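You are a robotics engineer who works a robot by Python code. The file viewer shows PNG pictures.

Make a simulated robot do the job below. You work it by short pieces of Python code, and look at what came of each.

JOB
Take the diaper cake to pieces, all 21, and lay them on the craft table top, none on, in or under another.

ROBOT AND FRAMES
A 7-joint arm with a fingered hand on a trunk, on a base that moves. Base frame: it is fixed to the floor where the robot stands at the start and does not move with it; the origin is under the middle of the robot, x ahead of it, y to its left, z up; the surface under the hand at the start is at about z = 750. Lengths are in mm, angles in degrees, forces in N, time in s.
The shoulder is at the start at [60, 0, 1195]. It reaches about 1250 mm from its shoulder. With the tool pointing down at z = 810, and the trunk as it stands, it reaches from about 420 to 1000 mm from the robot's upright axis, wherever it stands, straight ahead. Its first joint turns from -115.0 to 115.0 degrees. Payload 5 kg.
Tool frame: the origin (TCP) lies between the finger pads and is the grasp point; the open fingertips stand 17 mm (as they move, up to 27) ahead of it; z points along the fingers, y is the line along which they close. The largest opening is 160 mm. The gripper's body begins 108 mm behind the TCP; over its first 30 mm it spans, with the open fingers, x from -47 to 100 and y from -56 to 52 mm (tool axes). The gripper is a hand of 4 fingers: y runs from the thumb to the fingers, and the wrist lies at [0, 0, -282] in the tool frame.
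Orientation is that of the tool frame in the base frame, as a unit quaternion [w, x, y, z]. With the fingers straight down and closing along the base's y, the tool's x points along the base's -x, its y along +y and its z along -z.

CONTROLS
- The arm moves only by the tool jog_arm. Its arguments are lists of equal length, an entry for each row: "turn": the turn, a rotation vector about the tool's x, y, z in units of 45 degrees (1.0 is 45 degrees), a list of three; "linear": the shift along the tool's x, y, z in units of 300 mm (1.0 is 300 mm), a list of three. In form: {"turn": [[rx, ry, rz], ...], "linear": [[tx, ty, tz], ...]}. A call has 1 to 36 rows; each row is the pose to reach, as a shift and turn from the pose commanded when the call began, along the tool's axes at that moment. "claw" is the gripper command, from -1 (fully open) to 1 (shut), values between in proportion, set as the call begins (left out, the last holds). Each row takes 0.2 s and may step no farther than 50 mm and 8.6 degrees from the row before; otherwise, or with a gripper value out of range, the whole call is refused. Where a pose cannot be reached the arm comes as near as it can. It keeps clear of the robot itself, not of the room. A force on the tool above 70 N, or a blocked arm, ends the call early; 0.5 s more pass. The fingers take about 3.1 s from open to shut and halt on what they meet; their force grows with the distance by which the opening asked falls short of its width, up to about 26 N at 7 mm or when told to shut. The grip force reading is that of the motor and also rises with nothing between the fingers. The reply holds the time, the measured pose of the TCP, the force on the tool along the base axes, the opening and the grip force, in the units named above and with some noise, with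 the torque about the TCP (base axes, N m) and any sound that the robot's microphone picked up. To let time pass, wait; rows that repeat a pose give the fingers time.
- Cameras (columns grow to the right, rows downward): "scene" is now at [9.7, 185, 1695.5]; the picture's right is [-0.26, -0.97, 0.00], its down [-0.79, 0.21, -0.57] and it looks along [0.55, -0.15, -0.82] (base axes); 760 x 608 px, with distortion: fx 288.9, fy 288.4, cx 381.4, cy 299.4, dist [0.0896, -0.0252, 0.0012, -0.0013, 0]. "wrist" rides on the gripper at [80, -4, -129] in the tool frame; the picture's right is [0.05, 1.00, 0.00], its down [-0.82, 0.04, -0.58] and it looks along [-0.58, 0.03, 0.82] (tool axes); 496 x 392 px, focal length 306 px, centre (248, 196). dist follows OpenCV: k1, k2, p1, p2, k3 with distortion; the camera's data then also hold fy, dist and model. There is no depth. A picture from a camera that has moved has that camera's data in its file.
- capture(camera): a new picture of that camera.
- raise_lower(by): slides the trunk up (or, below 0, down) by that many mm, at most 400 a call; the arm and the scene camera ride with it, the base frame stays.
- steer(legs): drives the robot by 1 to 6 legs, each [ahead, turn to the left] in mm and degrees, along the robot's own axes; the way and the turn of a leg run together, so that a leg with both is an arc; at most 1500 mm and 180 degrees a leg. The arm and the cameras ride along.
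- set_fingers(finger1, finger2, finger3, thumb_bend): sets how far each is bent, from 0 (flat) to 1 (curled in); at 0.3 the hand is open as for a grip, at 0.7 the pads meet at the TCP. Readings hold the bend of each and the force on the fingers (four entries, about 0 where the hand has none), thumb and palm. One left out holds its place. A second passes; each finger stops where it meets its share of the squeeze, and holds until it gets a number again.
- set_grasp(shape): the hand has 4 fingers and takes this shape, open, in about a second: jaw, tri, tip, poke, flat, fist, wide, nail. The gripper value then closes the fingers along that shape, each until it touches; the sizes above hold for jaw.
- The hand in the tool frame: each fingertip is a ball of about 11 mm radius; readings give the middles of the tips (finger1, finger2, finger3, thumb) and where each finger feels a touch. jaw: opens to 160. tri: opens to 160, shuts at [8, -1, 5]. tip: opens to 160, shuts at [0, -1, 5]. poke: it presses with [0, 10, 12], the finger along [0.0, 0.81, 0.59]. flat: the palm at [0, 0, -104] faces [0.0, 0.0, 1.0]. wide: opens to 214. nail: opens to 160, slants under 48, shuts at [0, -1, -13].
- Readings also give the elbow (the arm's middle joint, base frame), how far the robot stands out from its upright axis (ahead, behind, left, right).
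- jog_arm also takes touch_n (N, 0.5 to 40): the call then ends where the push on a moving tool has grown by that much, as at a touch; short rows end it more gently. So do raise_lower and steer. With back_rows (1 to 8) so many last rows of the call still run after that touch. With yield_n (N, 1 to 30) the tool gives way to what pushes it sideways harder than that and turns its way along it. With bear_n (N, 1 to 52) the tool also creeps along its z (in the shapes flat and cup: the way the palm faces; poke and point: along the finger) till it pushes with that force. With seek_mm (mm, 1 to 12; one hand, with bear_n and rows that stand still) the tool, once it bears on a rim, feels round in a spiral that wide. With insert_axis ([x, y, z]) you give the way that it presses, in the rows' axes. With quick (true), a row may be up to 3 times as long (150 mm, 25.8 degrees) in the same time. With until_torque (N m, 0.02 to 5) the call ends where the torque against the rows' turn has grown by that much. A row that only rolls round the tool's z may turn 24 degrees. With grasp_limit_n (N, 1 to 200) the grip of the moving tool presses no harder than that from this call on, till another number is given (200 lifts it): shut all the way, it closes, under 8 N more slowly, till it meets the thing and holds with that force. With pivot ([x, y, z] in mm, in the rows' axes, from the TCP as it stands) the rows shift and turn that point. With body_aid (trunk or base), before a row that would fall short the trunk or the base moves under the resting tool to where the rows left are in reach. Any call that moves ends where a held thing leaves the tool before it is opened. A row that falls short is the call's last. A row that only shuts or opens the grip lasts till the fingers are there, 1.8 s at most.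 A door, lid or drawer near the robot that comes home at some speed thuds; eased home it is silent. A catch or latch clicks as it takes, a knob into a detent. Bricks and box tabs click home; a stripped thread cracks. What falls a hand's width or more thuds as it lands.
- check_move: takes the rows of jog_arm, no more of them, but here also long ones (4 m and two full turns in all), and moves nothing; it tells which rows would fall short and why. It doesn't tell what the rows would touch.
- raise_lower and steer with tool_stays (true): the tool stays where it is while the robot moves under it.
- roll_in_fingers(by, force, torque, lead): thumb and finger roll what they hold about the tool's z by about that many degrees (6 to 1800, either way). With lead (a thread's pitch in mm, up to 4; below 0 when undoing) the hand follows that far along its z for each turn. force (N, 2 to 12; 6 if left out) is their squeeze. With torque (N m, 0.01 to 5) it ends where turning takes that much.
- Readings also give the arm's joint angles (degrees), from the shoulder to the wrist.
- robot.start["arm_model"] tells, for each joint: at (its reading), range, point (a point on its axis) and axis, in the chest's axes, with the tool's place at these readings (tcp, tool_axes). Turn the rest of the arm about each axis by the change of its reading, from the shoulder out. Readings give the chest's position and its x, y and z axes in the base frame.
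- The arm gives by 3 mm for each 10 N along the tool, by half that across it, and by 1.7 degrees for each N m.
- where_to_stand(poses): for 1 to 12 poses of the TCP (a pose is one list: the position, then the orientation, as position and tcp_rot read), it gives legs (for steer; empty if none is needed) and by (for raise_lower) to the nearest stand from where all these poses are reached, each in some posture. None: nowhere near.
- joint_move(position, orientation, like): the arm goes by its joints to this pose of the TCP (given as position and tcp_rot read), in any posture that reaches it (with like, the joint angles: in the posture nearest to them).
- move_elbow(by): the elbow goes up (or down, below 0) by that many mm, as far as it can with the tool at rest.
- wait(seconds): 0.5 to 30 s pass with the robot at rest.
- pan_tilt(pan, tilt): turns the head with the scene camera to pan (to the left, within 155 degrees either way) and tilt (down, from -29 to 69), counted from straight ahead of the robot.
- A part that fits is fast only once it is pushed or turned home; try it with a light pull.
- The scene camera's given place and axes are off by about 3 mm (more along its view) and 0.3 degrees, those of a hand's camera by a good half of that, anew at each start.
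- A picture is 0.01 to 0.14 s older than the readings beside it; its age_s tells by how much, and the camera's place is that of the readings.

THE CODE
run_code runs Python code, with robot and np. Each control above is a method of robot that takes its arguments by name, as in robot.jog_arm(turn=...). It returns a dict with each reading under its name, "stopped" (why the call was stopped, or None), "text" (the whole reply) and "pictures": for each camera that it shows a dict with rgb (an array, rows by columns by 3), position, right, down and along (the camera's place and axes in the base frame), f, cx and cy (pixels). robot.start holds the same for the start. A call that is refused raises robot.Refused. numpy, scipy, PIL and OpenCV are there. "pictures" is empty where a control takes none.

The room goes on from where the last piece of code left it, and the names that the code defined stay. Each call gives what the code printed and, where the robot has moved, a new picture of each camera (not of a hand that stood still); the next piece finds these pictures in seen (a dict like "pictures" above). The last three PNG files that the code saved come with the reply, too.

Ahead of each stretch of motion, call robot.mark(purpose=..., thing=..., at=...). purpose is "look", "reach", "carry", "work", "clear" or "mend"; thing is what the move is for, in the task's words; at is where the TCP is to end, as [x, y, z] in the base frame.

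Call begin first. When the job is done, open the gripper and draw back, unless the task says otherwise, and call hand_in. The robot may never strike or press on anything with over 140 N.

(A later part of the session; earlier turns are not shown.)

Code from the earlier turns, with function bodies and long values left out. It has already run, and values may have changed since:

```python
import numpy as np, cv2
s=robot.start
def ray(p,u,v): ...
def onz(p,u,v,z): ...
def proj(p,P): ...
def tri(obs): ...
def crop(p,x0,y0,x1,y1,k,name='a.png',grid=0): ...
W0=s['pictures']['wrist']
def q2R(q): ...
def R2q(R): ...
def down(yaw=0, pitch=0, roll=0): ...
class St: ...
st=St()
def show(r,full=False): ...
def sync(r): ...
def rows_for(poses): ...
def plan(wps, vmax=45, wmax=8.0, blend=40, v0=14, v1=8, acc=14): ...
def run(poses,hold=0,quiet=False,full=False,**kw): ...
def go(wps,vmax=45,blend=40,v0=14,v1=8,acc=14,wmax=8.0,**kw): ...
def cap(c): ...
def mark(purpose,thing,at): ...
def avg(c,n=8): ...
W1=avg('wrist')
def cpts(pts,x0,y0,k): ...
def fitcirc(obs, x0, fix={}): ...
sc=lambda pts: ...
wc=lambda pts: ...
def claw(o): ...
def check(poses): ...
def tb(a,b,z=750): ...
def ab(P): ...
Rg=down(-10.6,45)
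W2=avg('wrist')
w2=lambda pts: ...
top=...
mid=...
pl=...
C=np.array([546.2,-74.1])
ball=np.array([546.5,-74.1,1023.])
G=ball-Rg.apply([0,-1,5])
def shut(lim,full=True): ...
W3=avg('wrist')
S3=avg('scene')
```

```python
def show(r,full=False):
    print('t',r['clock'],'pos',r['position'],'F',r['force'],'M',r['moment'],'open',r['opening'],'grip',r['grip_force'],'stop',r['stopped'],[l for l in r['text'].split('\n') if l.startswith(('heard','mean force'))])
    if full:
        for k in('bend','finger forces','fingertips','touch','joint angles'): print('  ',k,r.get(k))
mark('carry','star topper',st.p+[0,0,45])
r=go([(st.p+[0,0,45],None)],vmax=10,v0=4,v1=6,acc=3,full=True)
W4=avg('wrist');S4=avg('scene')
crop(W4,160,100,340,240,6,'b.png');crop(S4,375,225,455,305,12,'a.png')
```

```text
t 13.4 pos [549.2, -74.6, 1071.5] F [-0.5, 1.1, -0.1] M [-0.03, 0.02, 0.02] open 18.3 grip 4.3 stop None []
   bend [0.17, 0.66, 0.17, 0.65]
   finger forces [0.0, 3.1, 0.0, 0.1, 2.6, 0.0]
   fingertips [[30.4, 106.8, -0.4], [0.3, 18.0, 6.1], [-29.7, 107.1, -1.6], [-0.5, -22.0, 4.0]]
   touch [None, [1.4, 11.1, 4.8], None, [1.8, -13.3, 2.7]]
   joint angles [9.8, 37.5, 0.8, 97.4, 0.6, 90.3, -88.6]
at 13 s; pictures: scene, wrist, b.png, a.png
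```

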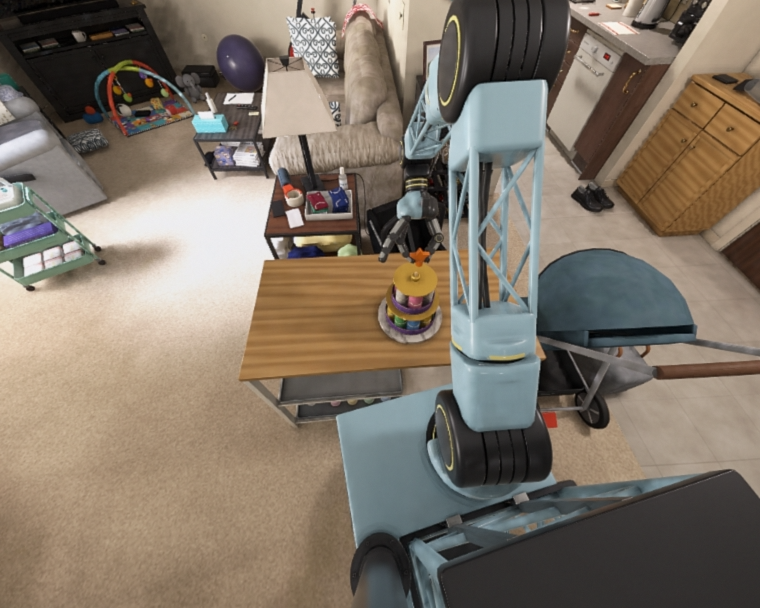

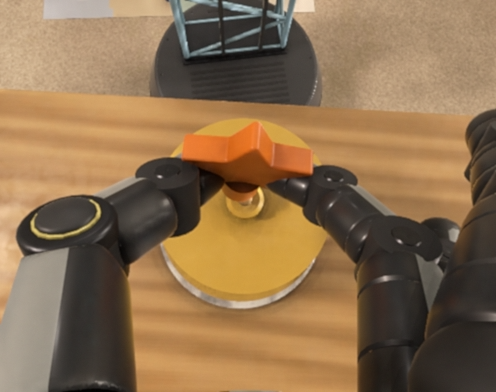

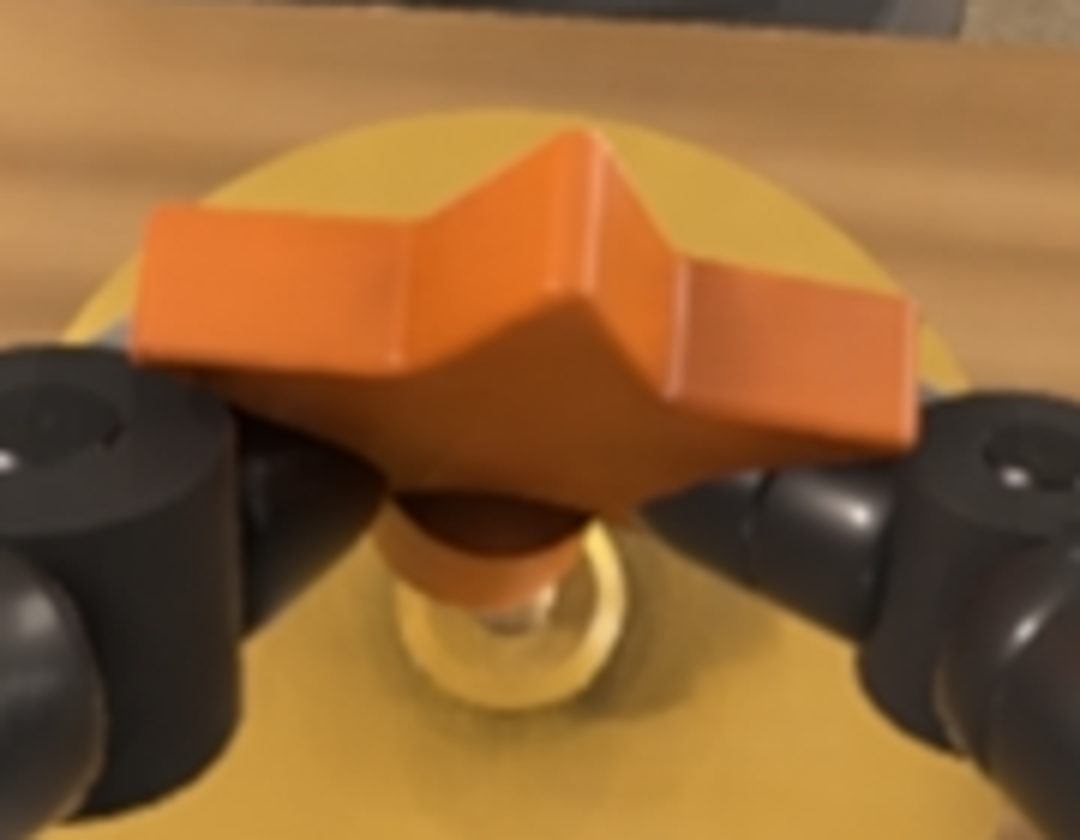

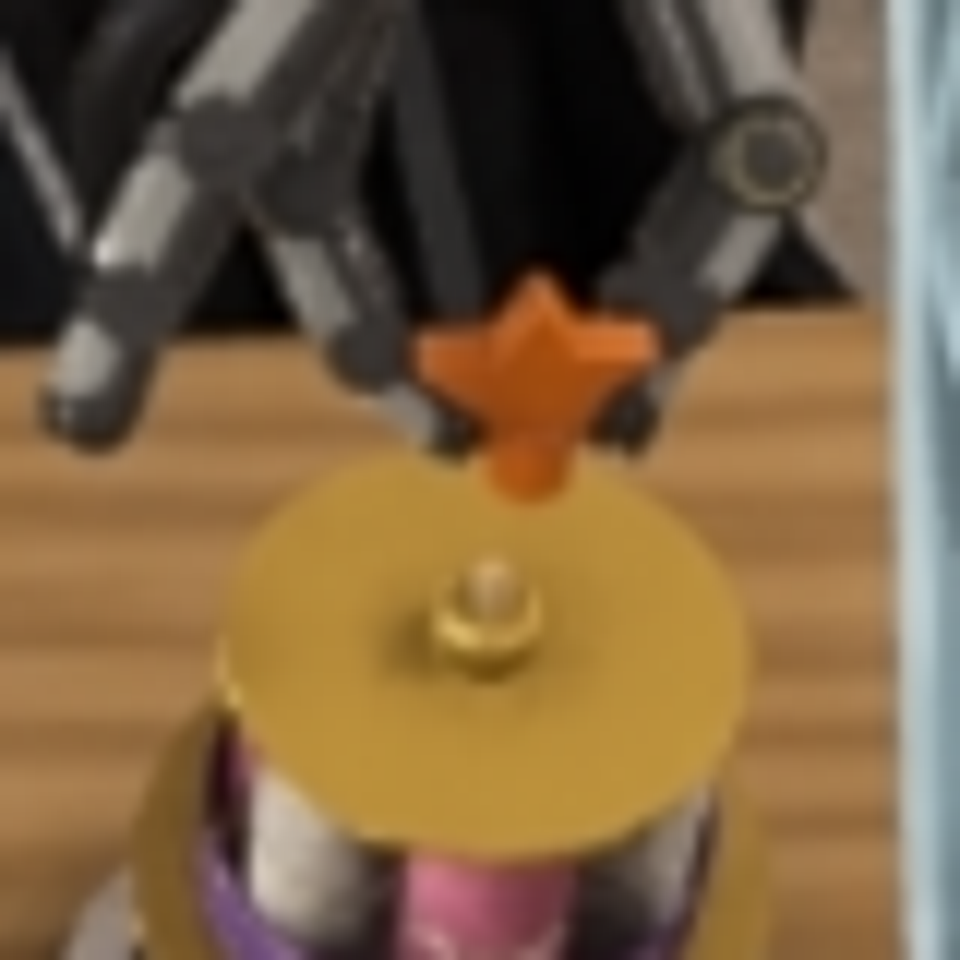

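```python
Rp=down(-10.6,-20)
Pb=tb(455,640,750+32);P=Pb-Rp.apply([0,-2,5])
mark('carry','star topper',P-[0,0,12])
r=go([([680,-5,1075],down(-10.6,22)),(P+[0,0,90],Rp),(P,Rp)],vmax=38,wmax=6,blend=90,full=True)
W5=avg('wrist');S5=avg('scene')
crop(W5,130,80,370,280,4,'b.png')
u,v=proj(S5,P)[0].astype(int);crop(S5,u-40,v-50,u+40,v+30,12,'a.png')
```

```text
t 17.0 pos [831.8, 84.0, 788.6] F [-0.3, 0.8, -0.9] M [-0.01, -0.01, 0.01] open 17.8 grip 3.9 stop None []
   bend [0.22, 0.66, 0.22, 0.65]
   finger forces [0.1, 3.6, 0.1, 0.1, 3.2, 0.1]
   fingertips [[29.4, 101.1, 2.0], [0.3, 18.0, 6.1], [-30.3, 101.2, 2.0], [-0.5, -22.0, 4.0]]
   touch [None, [1.1, 10.8, 5.2], None, [2.2, -13.1, 4.3]]
   joint angles [-14.2, 55.8, -7.7, 97.1, -6.0, 8.8, -62.9]
at 17 s; pictures: scene, wrist, b.png, a.png
```

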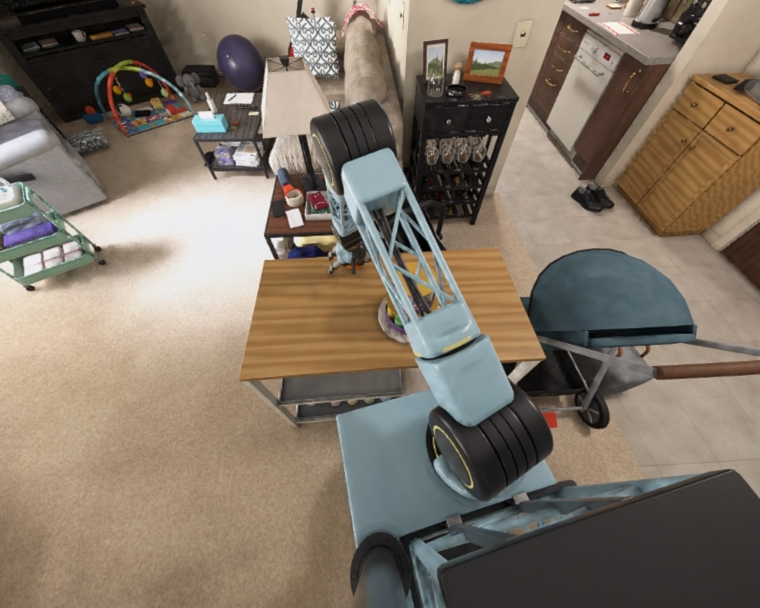

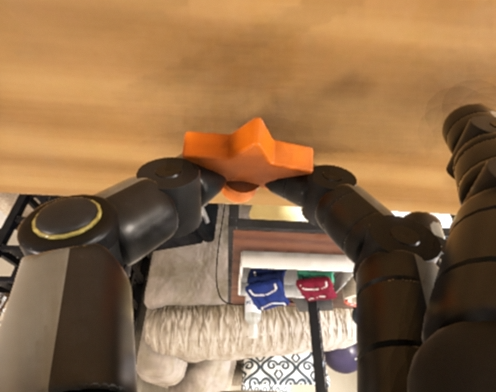

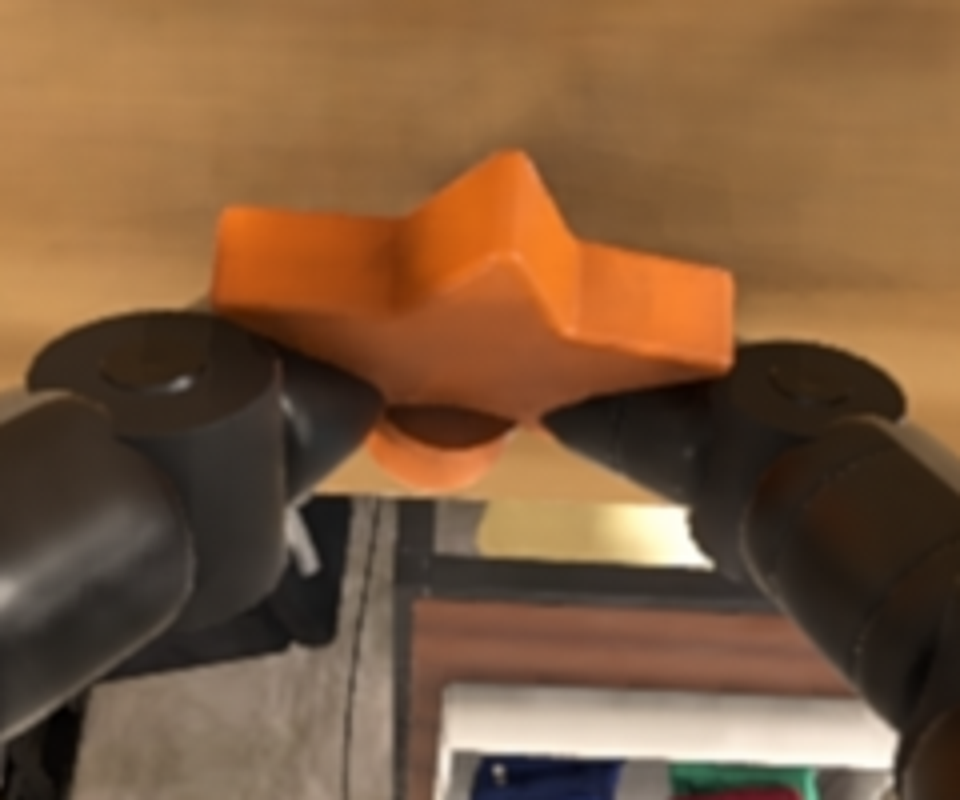

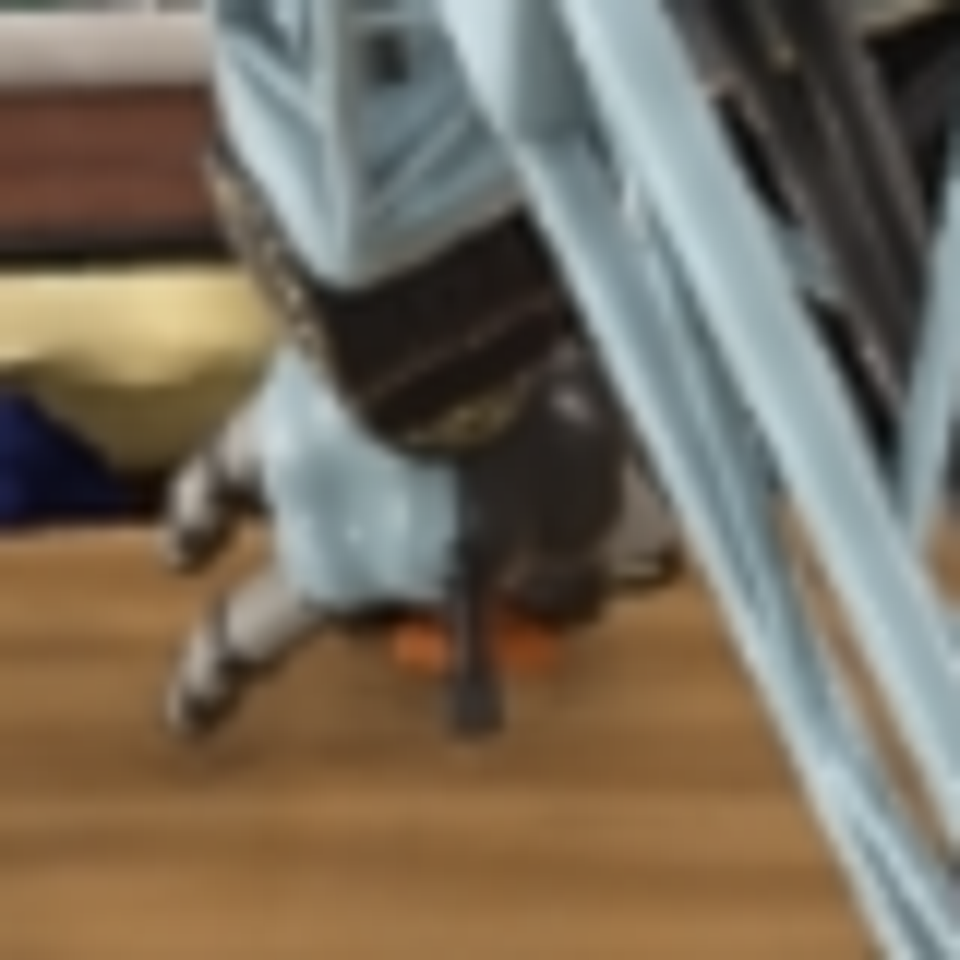

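```python
r=go([(st.p-[0,0,16],None)],vmax=4,v0=4,v1=3,touch_n=2.5,full=True)
mark('clear','star topper',st.p+[0,0,70])
r=run([(st.p,st.R)],claw=claw(70),full=True)
r=go([(st.p+[-10,0,70],None)],vmax=30)
```

```text
t 18.6 pos [832.4, 81.4, 771.0] F [1.3, -0.4, 0.1] M [0.0, -0.01, 0.02] open 18.2 grip 3.5 stop None []
   bend [0.17, 0.66, 0.17, 0.65]
   finger forces [0.0, 3.5, 0.1, 0.0, 2.9, 0.1]
   fingertips [[29.7, 107.4, -1.1], [0.3, 18.0, 6.1], [-29.5, 106.4, -1.3], [-0.4, -21.4, 4.2]]
   touch [None, [1.2, 9.7, 6.8], None, [1.1, -12.9, 4.2]]
   joint angles [-14.2, 57.4, -7.8, 96.5, -6.0, 7.9, -62.6]
t 20.5 pos [832.4, 81.6, 770.7] F [-0.6, -0.4, 0.2] M [0.0, 0.02, -0.02] open 69.2 grip 0.1 stop None ['mean force: [-0.13, 0.06, 0.11]']
   bend [0.02, 0.53, 0.02, 0.53]
   finger forces [0.0, 0.0, 0.1, 0.1, 0.1, 0.0]
   fingertips [[30.2, 123.0, -13.4], [-0.8, 45.1, 6.4], [-30.4, 123.5, -13.1], [-0.3, -48.0, 3.5]]
   touch None
   joint angles [-14.2, 57.4, -7.7, 96.5, -6.0, 7.9, -62.6]
t 21.8 pos [822.4, 84.5, 838.8] F [0.5, -0.1, -0.7] M [0.0, 0.01, 0.01] open 69.7 grip 0.0 stop None []
at 22 s; pictures: scene, wrist
```

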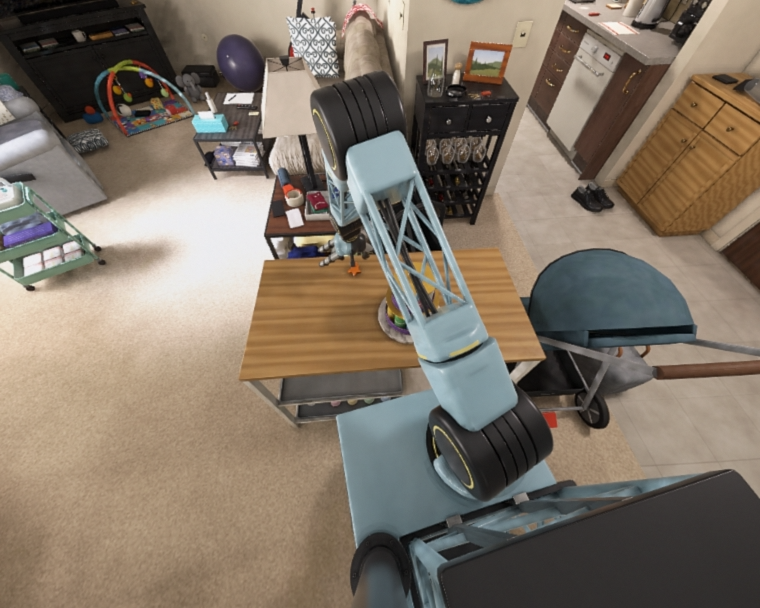

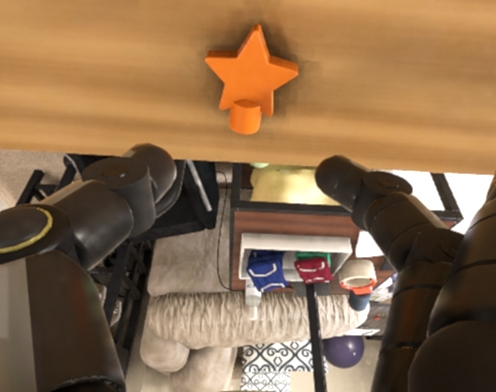

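```python
print(tri([(W4,*cpts([(513,597)],160,100,6)[0]),(S4,*cpts([(487,615)],375,225,12)[0])]))
for z in (990,995,1000): print(z,fitcirc([(W4,cpts([(397,600),(628,597),(513,710),(430,680),(595,680)],160,100,6))],[546,-74,z,14],{2:z}))
for z in (1000,1010,1020): print(z,onz(S4,*cpts([(492,575)],375,225,12)[0],z))
Rd=down(-10.6)
P=np.r_[C,1065]
mark('reach','top disc',np.r_[C,995])
r=go([([800,75,980],down(-10.6,-14)),([690,10,1085],down(-10.6,-5)),(P,Rd)],blend=80,claw=claw(56),full=True)
W6=avg('wrist');S6=avg('scene')
crop(W6,170,20,330,180,6,'b.png');crop(S6,375,235,455,315,12,'a.png')
```

```text
(array([548. , -71.6, 985.7]), [array([1.4, 0.4]), array([0.4, 0. ])])
990 (array([548.1, -72.8, 990. ,  14.7]), np.float64(0.17))
995 (array([548.9, -73.1, 995. ,  14.4]), np.float64(0.16))
1000 (array([ 549.7,  -73.3, 1000. ,   14. ]), np.float64(0.16))
1000 [ 550.1  -71.  1000. ]
1010 [ 542.4  -67.3 1010. ]
1020 [ 534.6  -63.7 1020. ]
t 24.9 pos [544.9, -75.4, 1066.6] F [-0.4, 0.8, 0.7] M [0.03, 0.0, 0.02] open 56.8 grip 0.0 stop None []
   bend [0.02, 0.57, 0.01, 0.56]
   finger forces [0.0, 0.0, 0.0, 0.1, 0.1, 0.1]
   fingertips [[30.4, 125.0, -15.4], [0.0, 38.1, 5.3], [-29.9, 125.6, -15.0], [0.3, -40.4, 3.8]]
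   touch None
   joint angles [6.9, 13.3, -2.1, 126.1, 0.6, 40.3, -88.9]
at 25 s; pictures: scene, wrist, b.png, a.png
```

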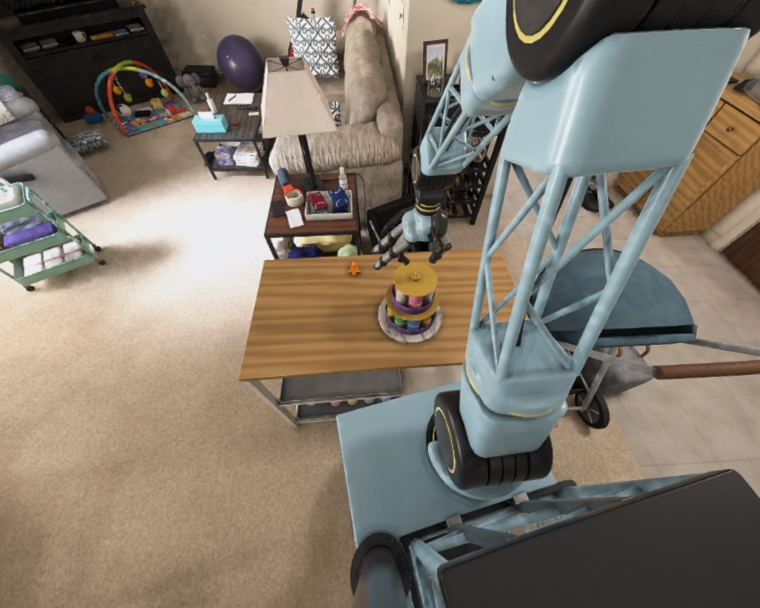

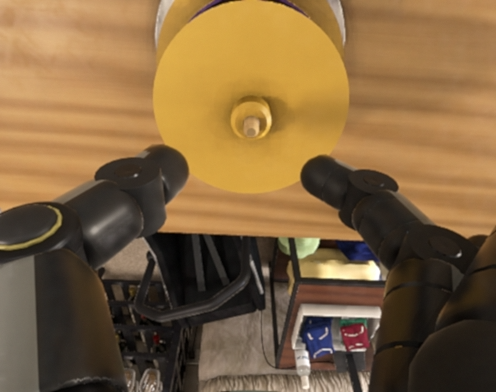

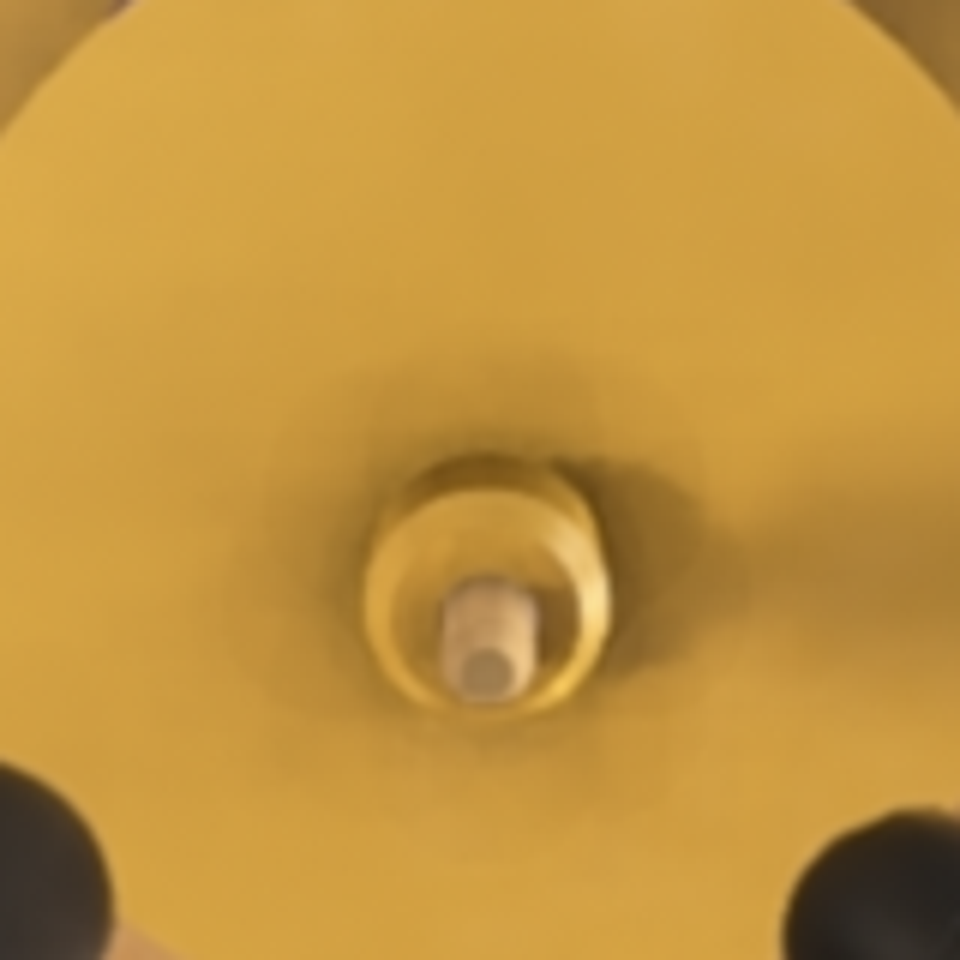

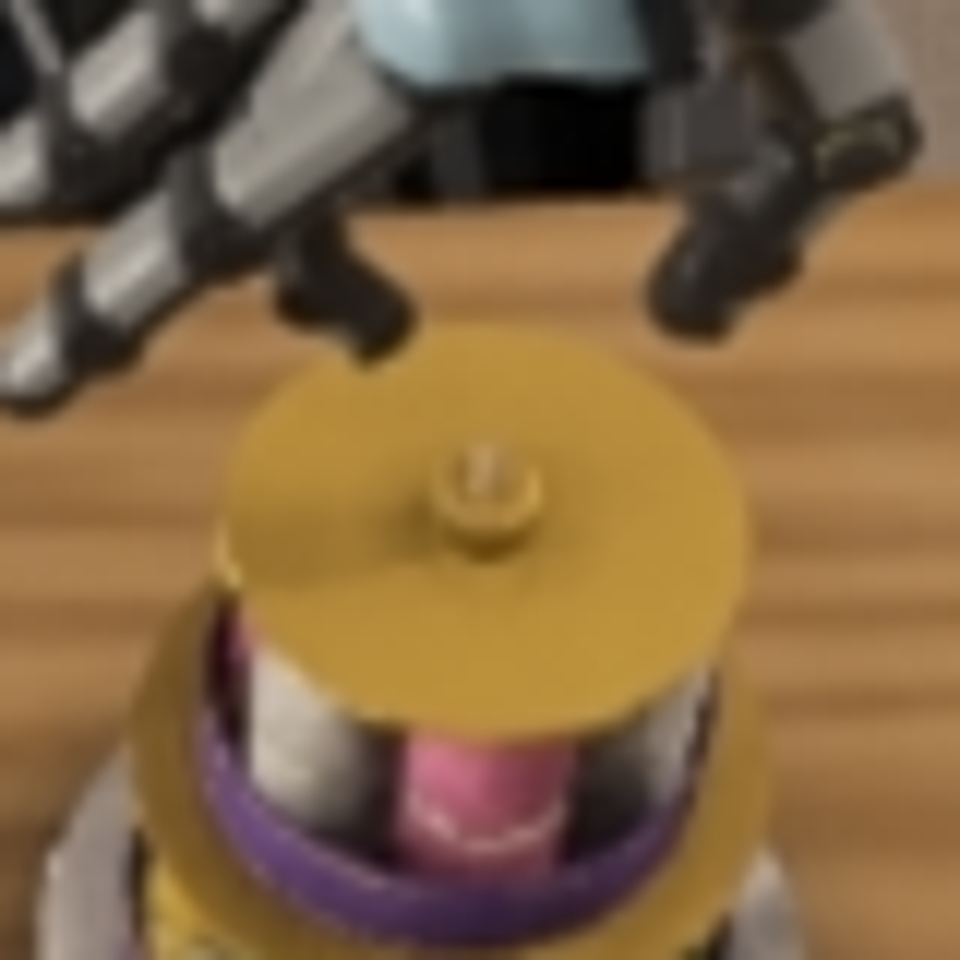

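```python
w6=lambda pts:cpts(pts,170,20,6)
d=fitcirc([(W6,[(153,100),(349.7,100),(251,192.6),(251,0),(181,28),(322,29)]),(W2,w2([(111,390),(791,390),(450,65),(450,728),(210,158),(690,160),(200,625),(690,635)]))],[555,-70,960,75]);print(d)
print(tri([(W6,*w6([(488,674)])[0]),(S6,*cpts([(492,452)],375,235,12)[0])]))
for z in (976,980,985,990,995,1000,1005,1010):
    print(z,'knob top',fitcirc([(W6,w6([(364,602),(611,602),(488,489),(488,717)]))],[546,-74,z,14],{2:z})[0],'dowel tip',onz(W6,*w6([(488,674)])[0],z),'dowel base near',onz(W6,*w6([(488,577)])[0],z),'knob base near',onz(W6,*w6([(488,453)])[0],z))
```

```text
(array([545.6, -73.5, 975. ,  71.6]), np.float64(1.11))
(array([ 550.3,  -71.6, 1000. ]), [array([0.9, 0.7]), array([0.2, 0.1])])
976 knob top [551.3 -72.3 976.   15.2] dowel tip [560.2 -73.3 976. ] dowel base near [547.4 -71.7 976. ] knob base near [532.3 -69.8 976. ]
980 knob top [549.7 -72.1 980.   14.9] dowel tip [558.4 -73.1 980. ] dowel base near [545.9 -71.5 980. ] knob base near [531.1 -69.7 980. ]
985 knob top [547.8 -71.9 985.   14.5] dowel tip [556.3 -72.9 985. ] dowel base near [544.1 -71.3 985. ] knob base near [529.5 -69.5 985. ]
990 knob top [545.8 -71.7 990.   14.2] dowel tip [554.1 -72.6 990. ] dowel base near [542.2 -71.1 990. ] knob base near [528.  -69.4 990. ]
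995 knob top [543.8 -71.5 995.   13.9] dowel tip [551.9 -72.4 995. ] dowel base near [540.3 -70.9 995. ] knob base near [526.4 -69.2 995. ]
1000 knob top [ 541.9  -71.2 1000.    13.5] dowel tip [ 549.8  -72.2 1000. ] dowel base near [ 538.4  -70.7 1000. ] knob base near [ 524.9  -69.1 1000. ]
1005 knob top [ 539.9  -71.  1005.    13.2] dowel tip [ 547.6  -71.9 1005. ] dowel base near [ 536.5  -70.5 1005. ] knob base near [ 523.4  -68.9 1005. ]
1010 knob top [ 537.9  -70.8 1010.    12.8] dowel tip [ 545.4  -71.7 1010. ] dowel base near [ 534.7  -70.4 1010. ] knob base near [ 521.8  -68.7 1010. ]
at 25 s; pictures: none, as the robot has not moved
```

```python
C=np.array([546,-73.])
G=np.r_[C,1000]-Rd.apply([0,-1.2,0])
mark('reach','top disc',G-[0,0,7])
r=go([(G,Rd)],vmax=30,claw=claw(46))
r=go([(G-[0,0,10],Rd)],vmax=2,v0=2,v1=2,touch_n=2.0,full=True)
```

```text
t 26.2 pos [544.0, -72.4, 1002.4] F [-0.1, -0.4, -0.1] M [-0.01, -0.03, -0.03] open 45.2 grip 0.1 stop None []
ended early/short 7.5 
t 27.6 pos [546.1, -72.8, 997.4] F [0.1, 0.6, 1.1] M [-0.05, 0.0, -0.02] open 45.2 grip 0.0 stop stopped in row 4: the force on the tool changed by as much as was asked; the commanded pose now lies on the row's line, as far along as the tool got []
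   bend [0.01, 0.59, 0.02, 0.59]
   finger forces [0.0, 0.0, 0.0, 0.0, 1.1, 0.0]
   fingertips [[30.4, 125.0, -15.4], [-0.2, 33.2, 6.0], [-29.9, 125.6, -15.0], [-0.2, -35.7, 5.6]]
   touch [None, None, None, [1.5, -39.8, 20.0]]
   joint angles [6.9, 20.1, -1.6, 128.4, 0.6, 31.4, -88.3]
at 28 s; pictures: scene, wrist
```

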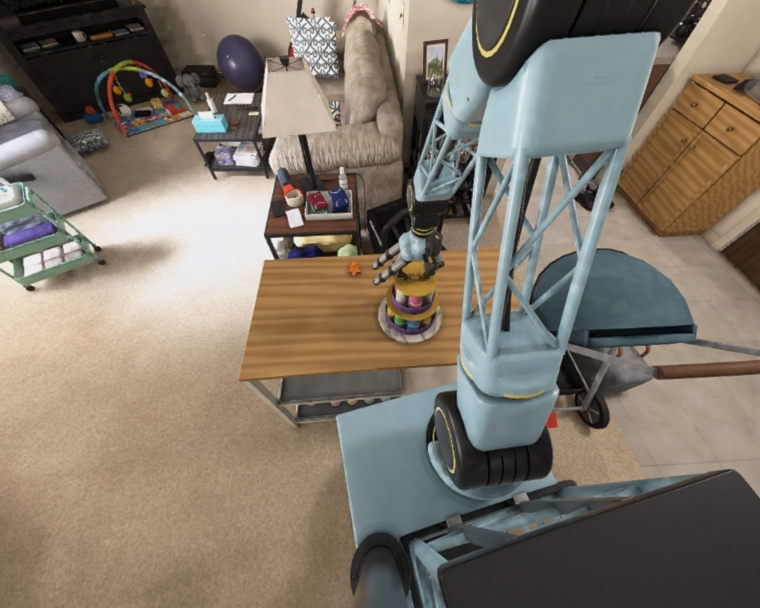

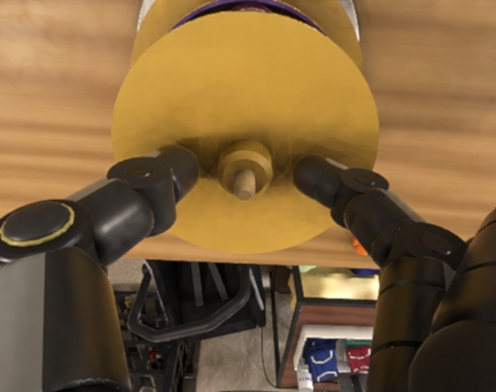

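```python
r=shut(8)
W7=avg('wrist',4);crop(W7,150,110,340,230,6,'b.png')
```

```text
t 29.5 pos [546.1, -72.9, 997.2] F [-0.9, -0.9, 0.5] M [0.0, 0.04, -0.02] open 25.3 grip 3.3 stop None ['mean force: [-0.11, -0.37, 0.59]']
   bend [0.15, 0.64, 0.15, 0.64]
   finger forces [0.1, 3.5, 0.0, 0.0, 3.7, 0.0]
   fingertips [[30.9, 109.4, -3.2], [0.3, 21.5, 5.9], [-30.2, 108.4, -2.6], [0.1, -24.2, 4.5]]
   touch [None, [-2.3, 13.7, 6.3], None, [-2.2, -14.4, 6.7]]
   joint angles [6.9, 20.1, -1.6, 128.4, 0.7, 31.4, -88.4]
at 30 s; pictures: scene, wrist, b.png
```

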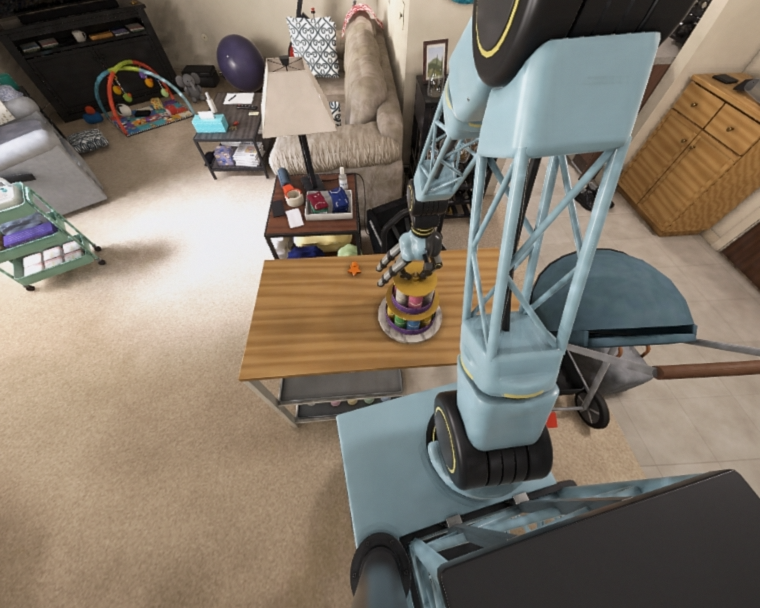

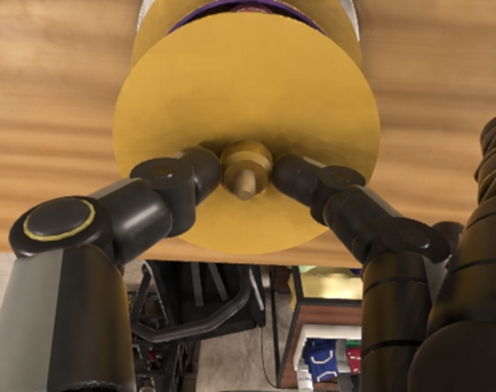

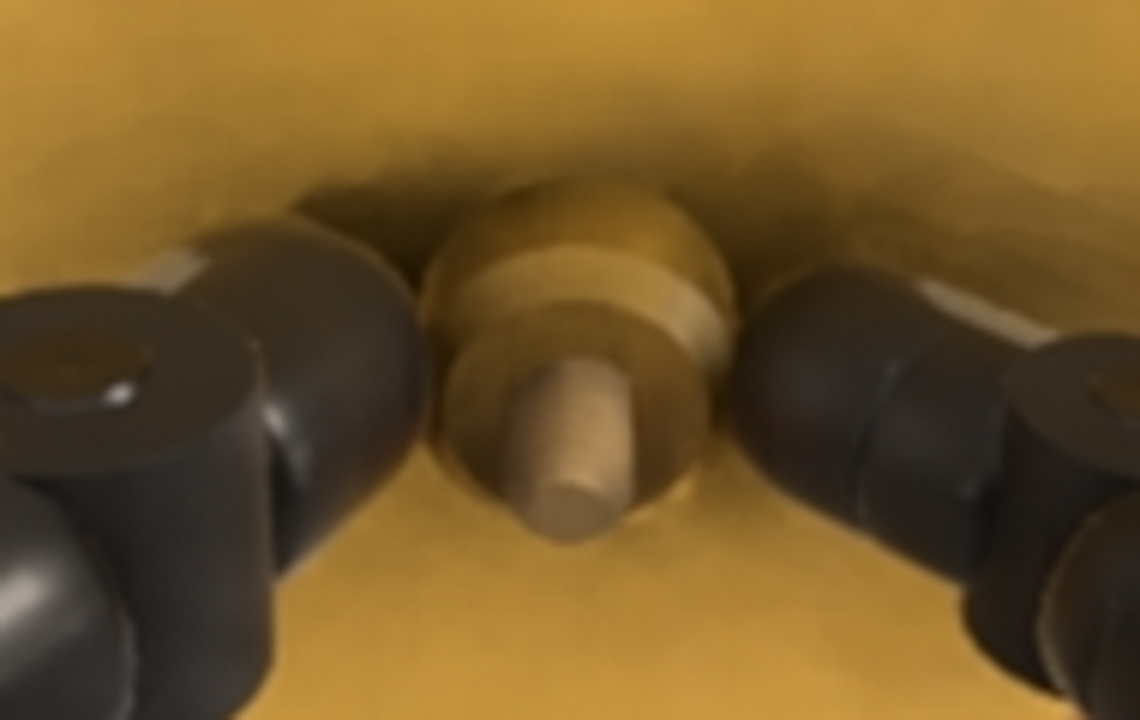

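```python
mark('carry','top disc',tb(435,325,775))
r=go([(st.p+[0,0,60],None)],vmax=12,v0=3,v1=10,acc=3,full=True)
S7=avg('scene');crop(S7,375,235,455,325,12,'a.png')
```

```text
t 31.5 pos [546.3, -72.4, 1056.2] F [0.8, -0.3, -0.3] M [-0.01, 0.06, -0.03] open 25.4 grip 3.9 stop None []
   bend [0.17, 0.64, 0.17, 0.64]
   finger forces [0.0, 3.1, 0.0, 0.0, 3.0, 0.0]
   fingertips [[29.8, 106.5, -2.4], [0.3, 21.5, 5.9], [-29.9, 106.4, -0.8], [0.5, -25.1, 3.9]]
   touch [None, [-1.5, 13.8, 6.7], None, [-1.2, -14.2, 5.8]]
   joint angles [7.2, 14.5, -1.3, 126.1, 0.3, 39.5, -88.2]
at 31 s; pictures: scene, wrist, a.png
```

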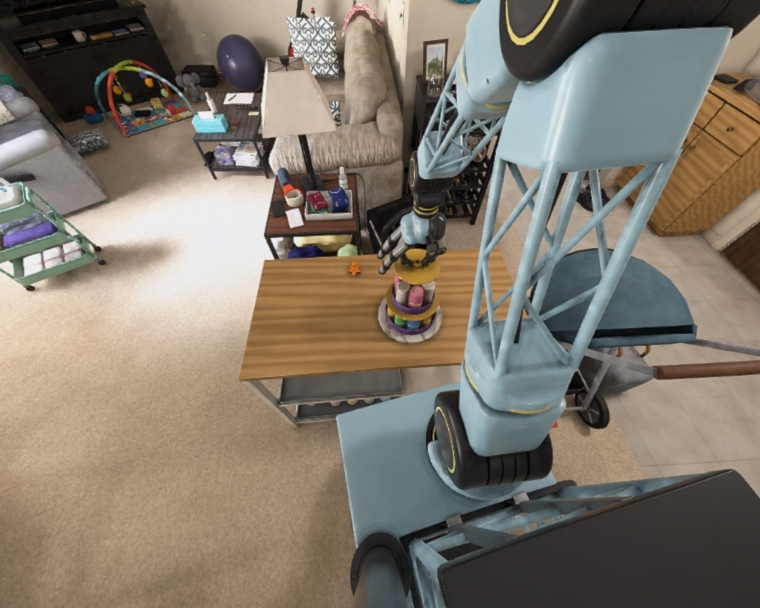

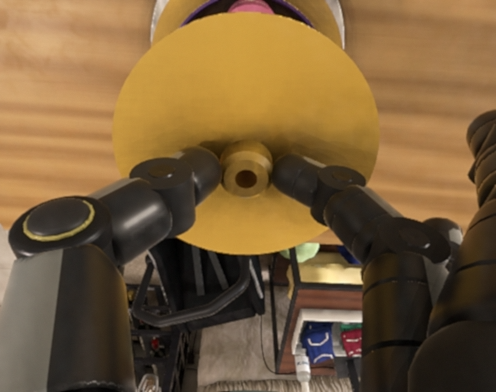

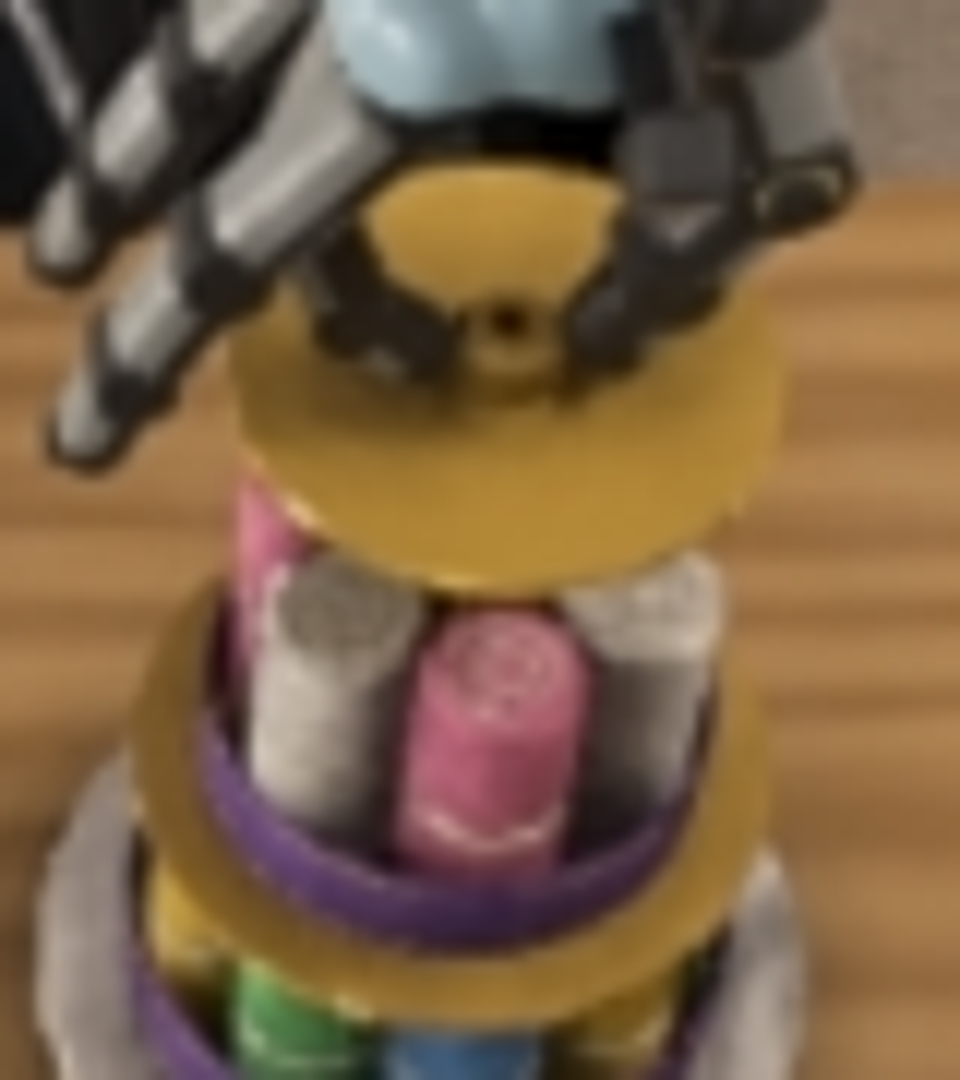

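```python
def lower(maxd,tn=2.0,step=2.5,full=False):
    return go([(st.p-[0,0,maxd],None)],vmax=step,v0=step,v1=step,touch_n=tn,full=full,quiet=False)
P=tb(435,325,783)
r=go([(np.r_[P[:2],1056],Rd),(P,Rd)],vmax=40,blend=70,v1=6,acc=10)
r=lower(16,2.0,3,True)
```

```text
t 35.4 pos [754.8, -222.4, 778.6] F [0.1, -0.2, -0.1] M [-0.01, 0.01, 0.0] open 24.7 grip 3.7 stop None []
ended early/short 7.4 
t 36.8 pos [754.2, -222.8, 773.8] F [-0.1, 0.1, 1.2] M [-0.04, 0.02, 0.01] open 24.9 grip 4.2 stop stopped in row 4: the force on the tool changed by as much as was asked; the commanded pose now lies on the row's line, as far along as the tool got []
   bend [0.19, 0.64, 0.19, 0.64]
   finger forces [0.1, 3.9, 0.1, 0.0, 4.4, 0.0]
   fingertips [[30.1, 104.4, -0.6], [0.3, 21.5, 5.9], [-31.1, 104.1, -0.2], [0.3, -23.7, 4.1]]
   touch [None, [-1.8, 14.1, 6.0], None, [-2.7, -15.8, 8.3]]
   joint angles [16.6, 58.1, -1.6, 89.3, 2.1, 32.8, -98.7]
at 37 s; pictures: scene, wrist
```

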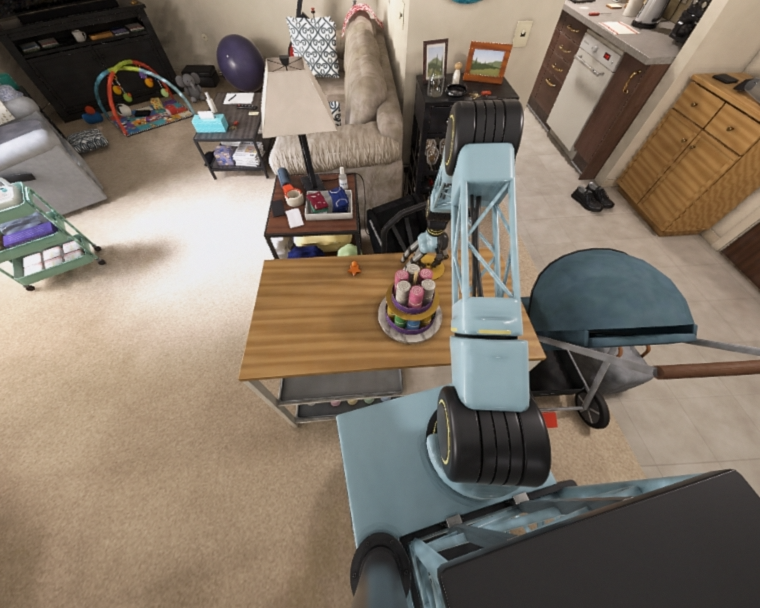

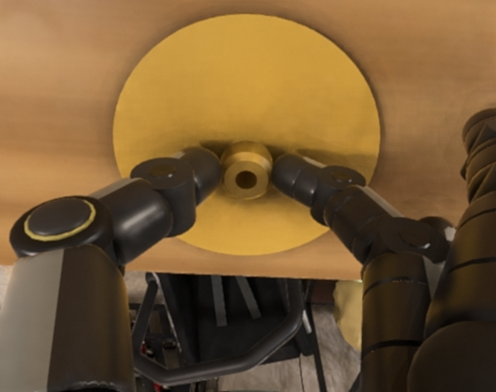

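```python
S8=avg('scene',12);crop(S8,380,255,450,335,14,'a.png')
```

```text
at 37 s; pictures: a.png
```

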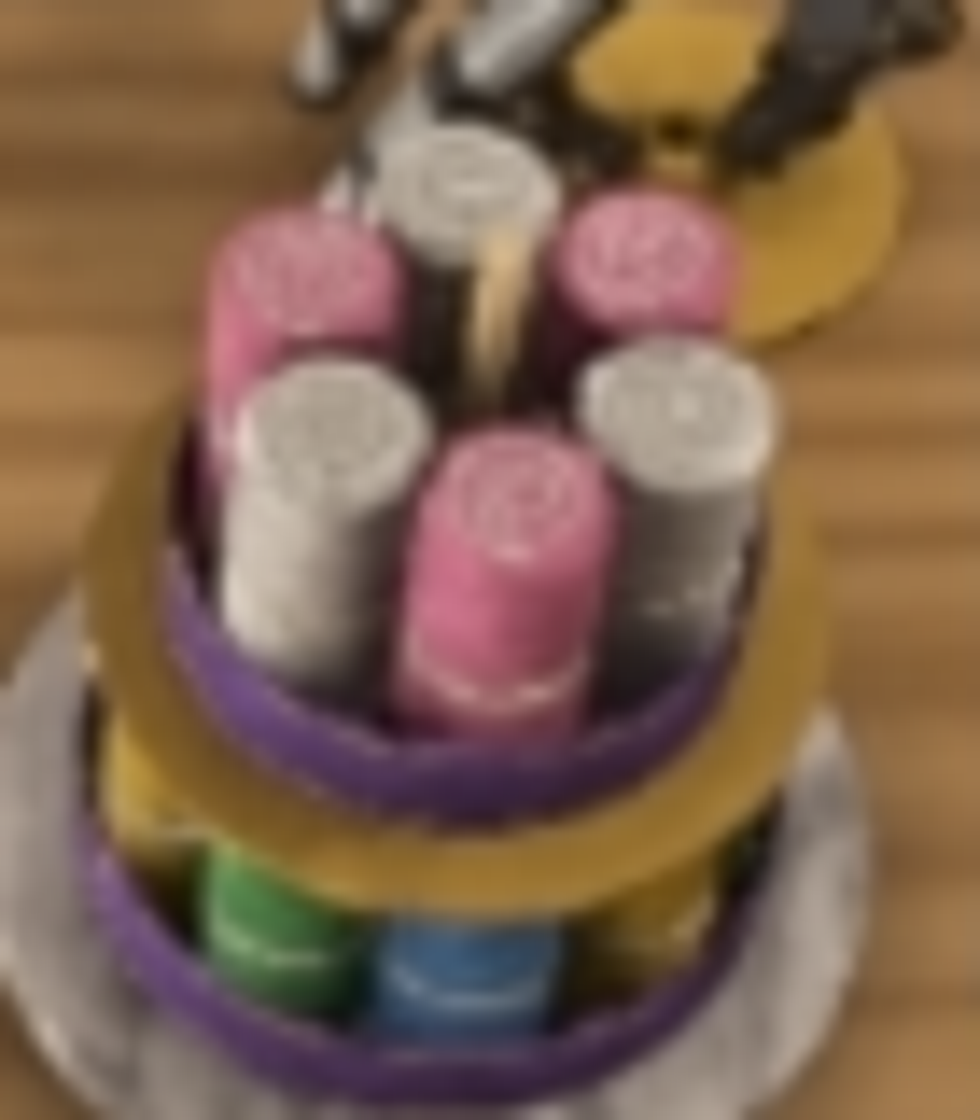

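```python
s8=lambda pts:cpts(pts,380,255,14)
tops=np.array([onz(S8,*uv,973) for uv in s8([(519,497),(334,430),(305,272),(463,190),(648,254),(678,408)])])
c=tops.mean(0);print(c);print(np.c_[tops[:,:2],np.hypot(*(tops[:,:2]-c[:2]).T),np.degrees(np.arctan2(*(tops[:,:2]-c[:2]).T[::-1]))])
print('roll dia',np.linalg.norm(onz(S8,*s8([(580,410)])[0],970)-onz(S8,*s8([(777,410)])[0],970)),np.linalg.norm(onz(S8,*s8([(412,530)])[0],965)-onz(S8,*s8([(620,530)])[0],965)))
for z in(869,880,890,900): print(z,'ring bottom',onz(S8,*s8([(470,828)])[0],z),'ring top',onz(S8,*s8([(472,752)])[0],z))
CAMT=dict(position=np.array([80,-4,-129.]),f=305.6,cx=248,cy=196)
r=robot.capture(camera='wrist');p=r['pictures']['wrist'];Rm=q2R(r['tcp_rot'])
for k in('right','down','along'):CAMT[k]=Rm.inv().apply(p[k])
print(Rm.inv().apply(p['position']-r['position']),r.keys())
def onx(u,v,x):
    o,d=ray(CAMT,u,v);return o+d*(x-o[0])/d[0]
for nm,uv in dict(thDIP=(162,170),thDIPl=(130,172),thDIPr=(194,172),thPIP=(57,217),thPIPl=(9,228),fDIP=(339,176),fDIPr=(364,178),fPIP=(417,238)).items(): print(nm,onx(*uv,11),onx(*uv,14))
for nm,uv in dict(thDIP=(123,168),thPIP=(5,221),fDIP=(374,180),fPIP=(447,243)).items(): print('open56',nm,onx(*uv,11),onx(*uv,14))
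```

```text
[545.8 -69.  973. ]
[[ 501.6  -60.7   45.   169.3]
 [ 530.1  -26.6   45.2  110.3]
 [ 576.   -34.    46.2   49.3]
 [ 590.4  -77.2   45.3  -10.4]
 [ 560.7 -112.3   45.8  -71.1]
 [ 516.2 -103.4   45.4 -130.8]]
roll dia 44.40934836552262 46.351344525309344
869 ring bottom [481.4 -52.4 869. ] ring top [502.  -59.8 869. ]
880 ring bottom [475.1 -49.3 880. ] ring top [495.4 -56.6 880. ]
890 ring bottom [469.4 -46.4 890. ] ring top [489.4 -53.6 890. ]
900 ring bottom [463.6 -43.5 900. ] ring top [483.5 -50.7 900. ]
Traceback (most recent call last):
  File "code21", line 8, in <module>
    r=robot.capture(camera='wrist');p=r['pictures']['wrist'];Rm=q2R(r['tcp_rot'])
                                                                    ~^^^^^^^^^^^
KeyError: 'tcp_rot'
at 37 s; pictures: none, as the robot has not moved
```

```python
r=robot.capture(camera='wrist');print(r.keys(),r['text'])
Rm=q2R(s['tcp_rot'])
for k in('right','down','along'):CAMT[k]=Rm.inv().apply(W0[k])
print(Rm.inv().apply(W0['position']-s['position']),[CAMT[k].round(4).tolist() for k in('right','down','along')])
Rm=q2R(st.r['tcp_rot']);p=avg('wrist',4)
print(Rm.inv().apply(p['position']-st.r['position']),[Rm.inv().apply(p[k]).round(4).tolist() for k in('right','down','along')])
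print([cap('wrist')['position'].tolist() for i in range(4)])
def onx(u,v,x):
    o,d=ray(CAMT,u,v);return o+d*(x-o[0])/d[0]
for nm,uv in dict(thDIP=(162,170),thDIPl=(130,172),thDIPr=(194,172),thPIP=(57,217),thPIPl=(9,228),fDIP=(339,176),fDIPr=(364,178),fPIP=(417,238)).items(): print(nm,onx(*uv,11),onx(*uv,14))
for nm,uv in dict(thDIP=(123,168),thPIP=(5,221),fDIP=(374,180),fPIP=(447,243)).items(): print('open56',nm,onx(*uv,11),onx(*uv,14))
```

```text
dict_keys(['stopped', 'text', 'taken', 'pictures']) taken
[  80.1   -4.6 -128.8] [[0.0523, 0.9987, 0.0002], [-0.8165, 0.0429, -0.5758], [-0.575, 0.0299, 0.8176]]
[  78.6   -3.4 -128.6] [[0.052, 0.9987, -0.0008], [-0.815, 0.0419, -0.5778], [-0.5771, 0.0307, 0.8162]]
[[676.9, -211.3, 902.7], [676.9, -211.3, 902.7], [676.9, -211.3, 902.7], [676.9, -211.3, 902.7]]
thDIP [ 11.  -37.8 -14.1] [ 14.  -36.3 -19.1]
thDIPl [ 11.  -50.7 -16.9] [ 14.  -48.6 -21.8]
thDIPr [ 11.  -23.9 -14.5] [ 14.  -23.  -19.5]
thPIP [ 11.  -65.5 -48.1] [ 14.  -62.8 -51.7]
thPIPl [ 11.  -77.5 -54.5] [ 14.  -74.3 -57.8]
fDIP [ 11.   40.3 -12.4] [ 14.   38.3 -17.4]
fDIPr [ 11.   51.3 -13.1] [ 14.   48.9 -18.2]
fPIP [ 11.   57.6 -51.6] [ 14.  55. -55.]
open56 thDIP [ 11.  -54.6 -13.9] [ 14.  -52.4 -18.9]
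open56 thPIP [ 11.  -80.8 -51.2] [ 14.  -77.5 -54.6]
open56 fDIP [ 11.   55.4 -14.4] [ 14.   52.8 -19.4]
open56 fPIP [ 11.   67.1 -53.5] [ 14.   64.  -56.8]
at 37 s; pictures: none, as the robot has not moved
```

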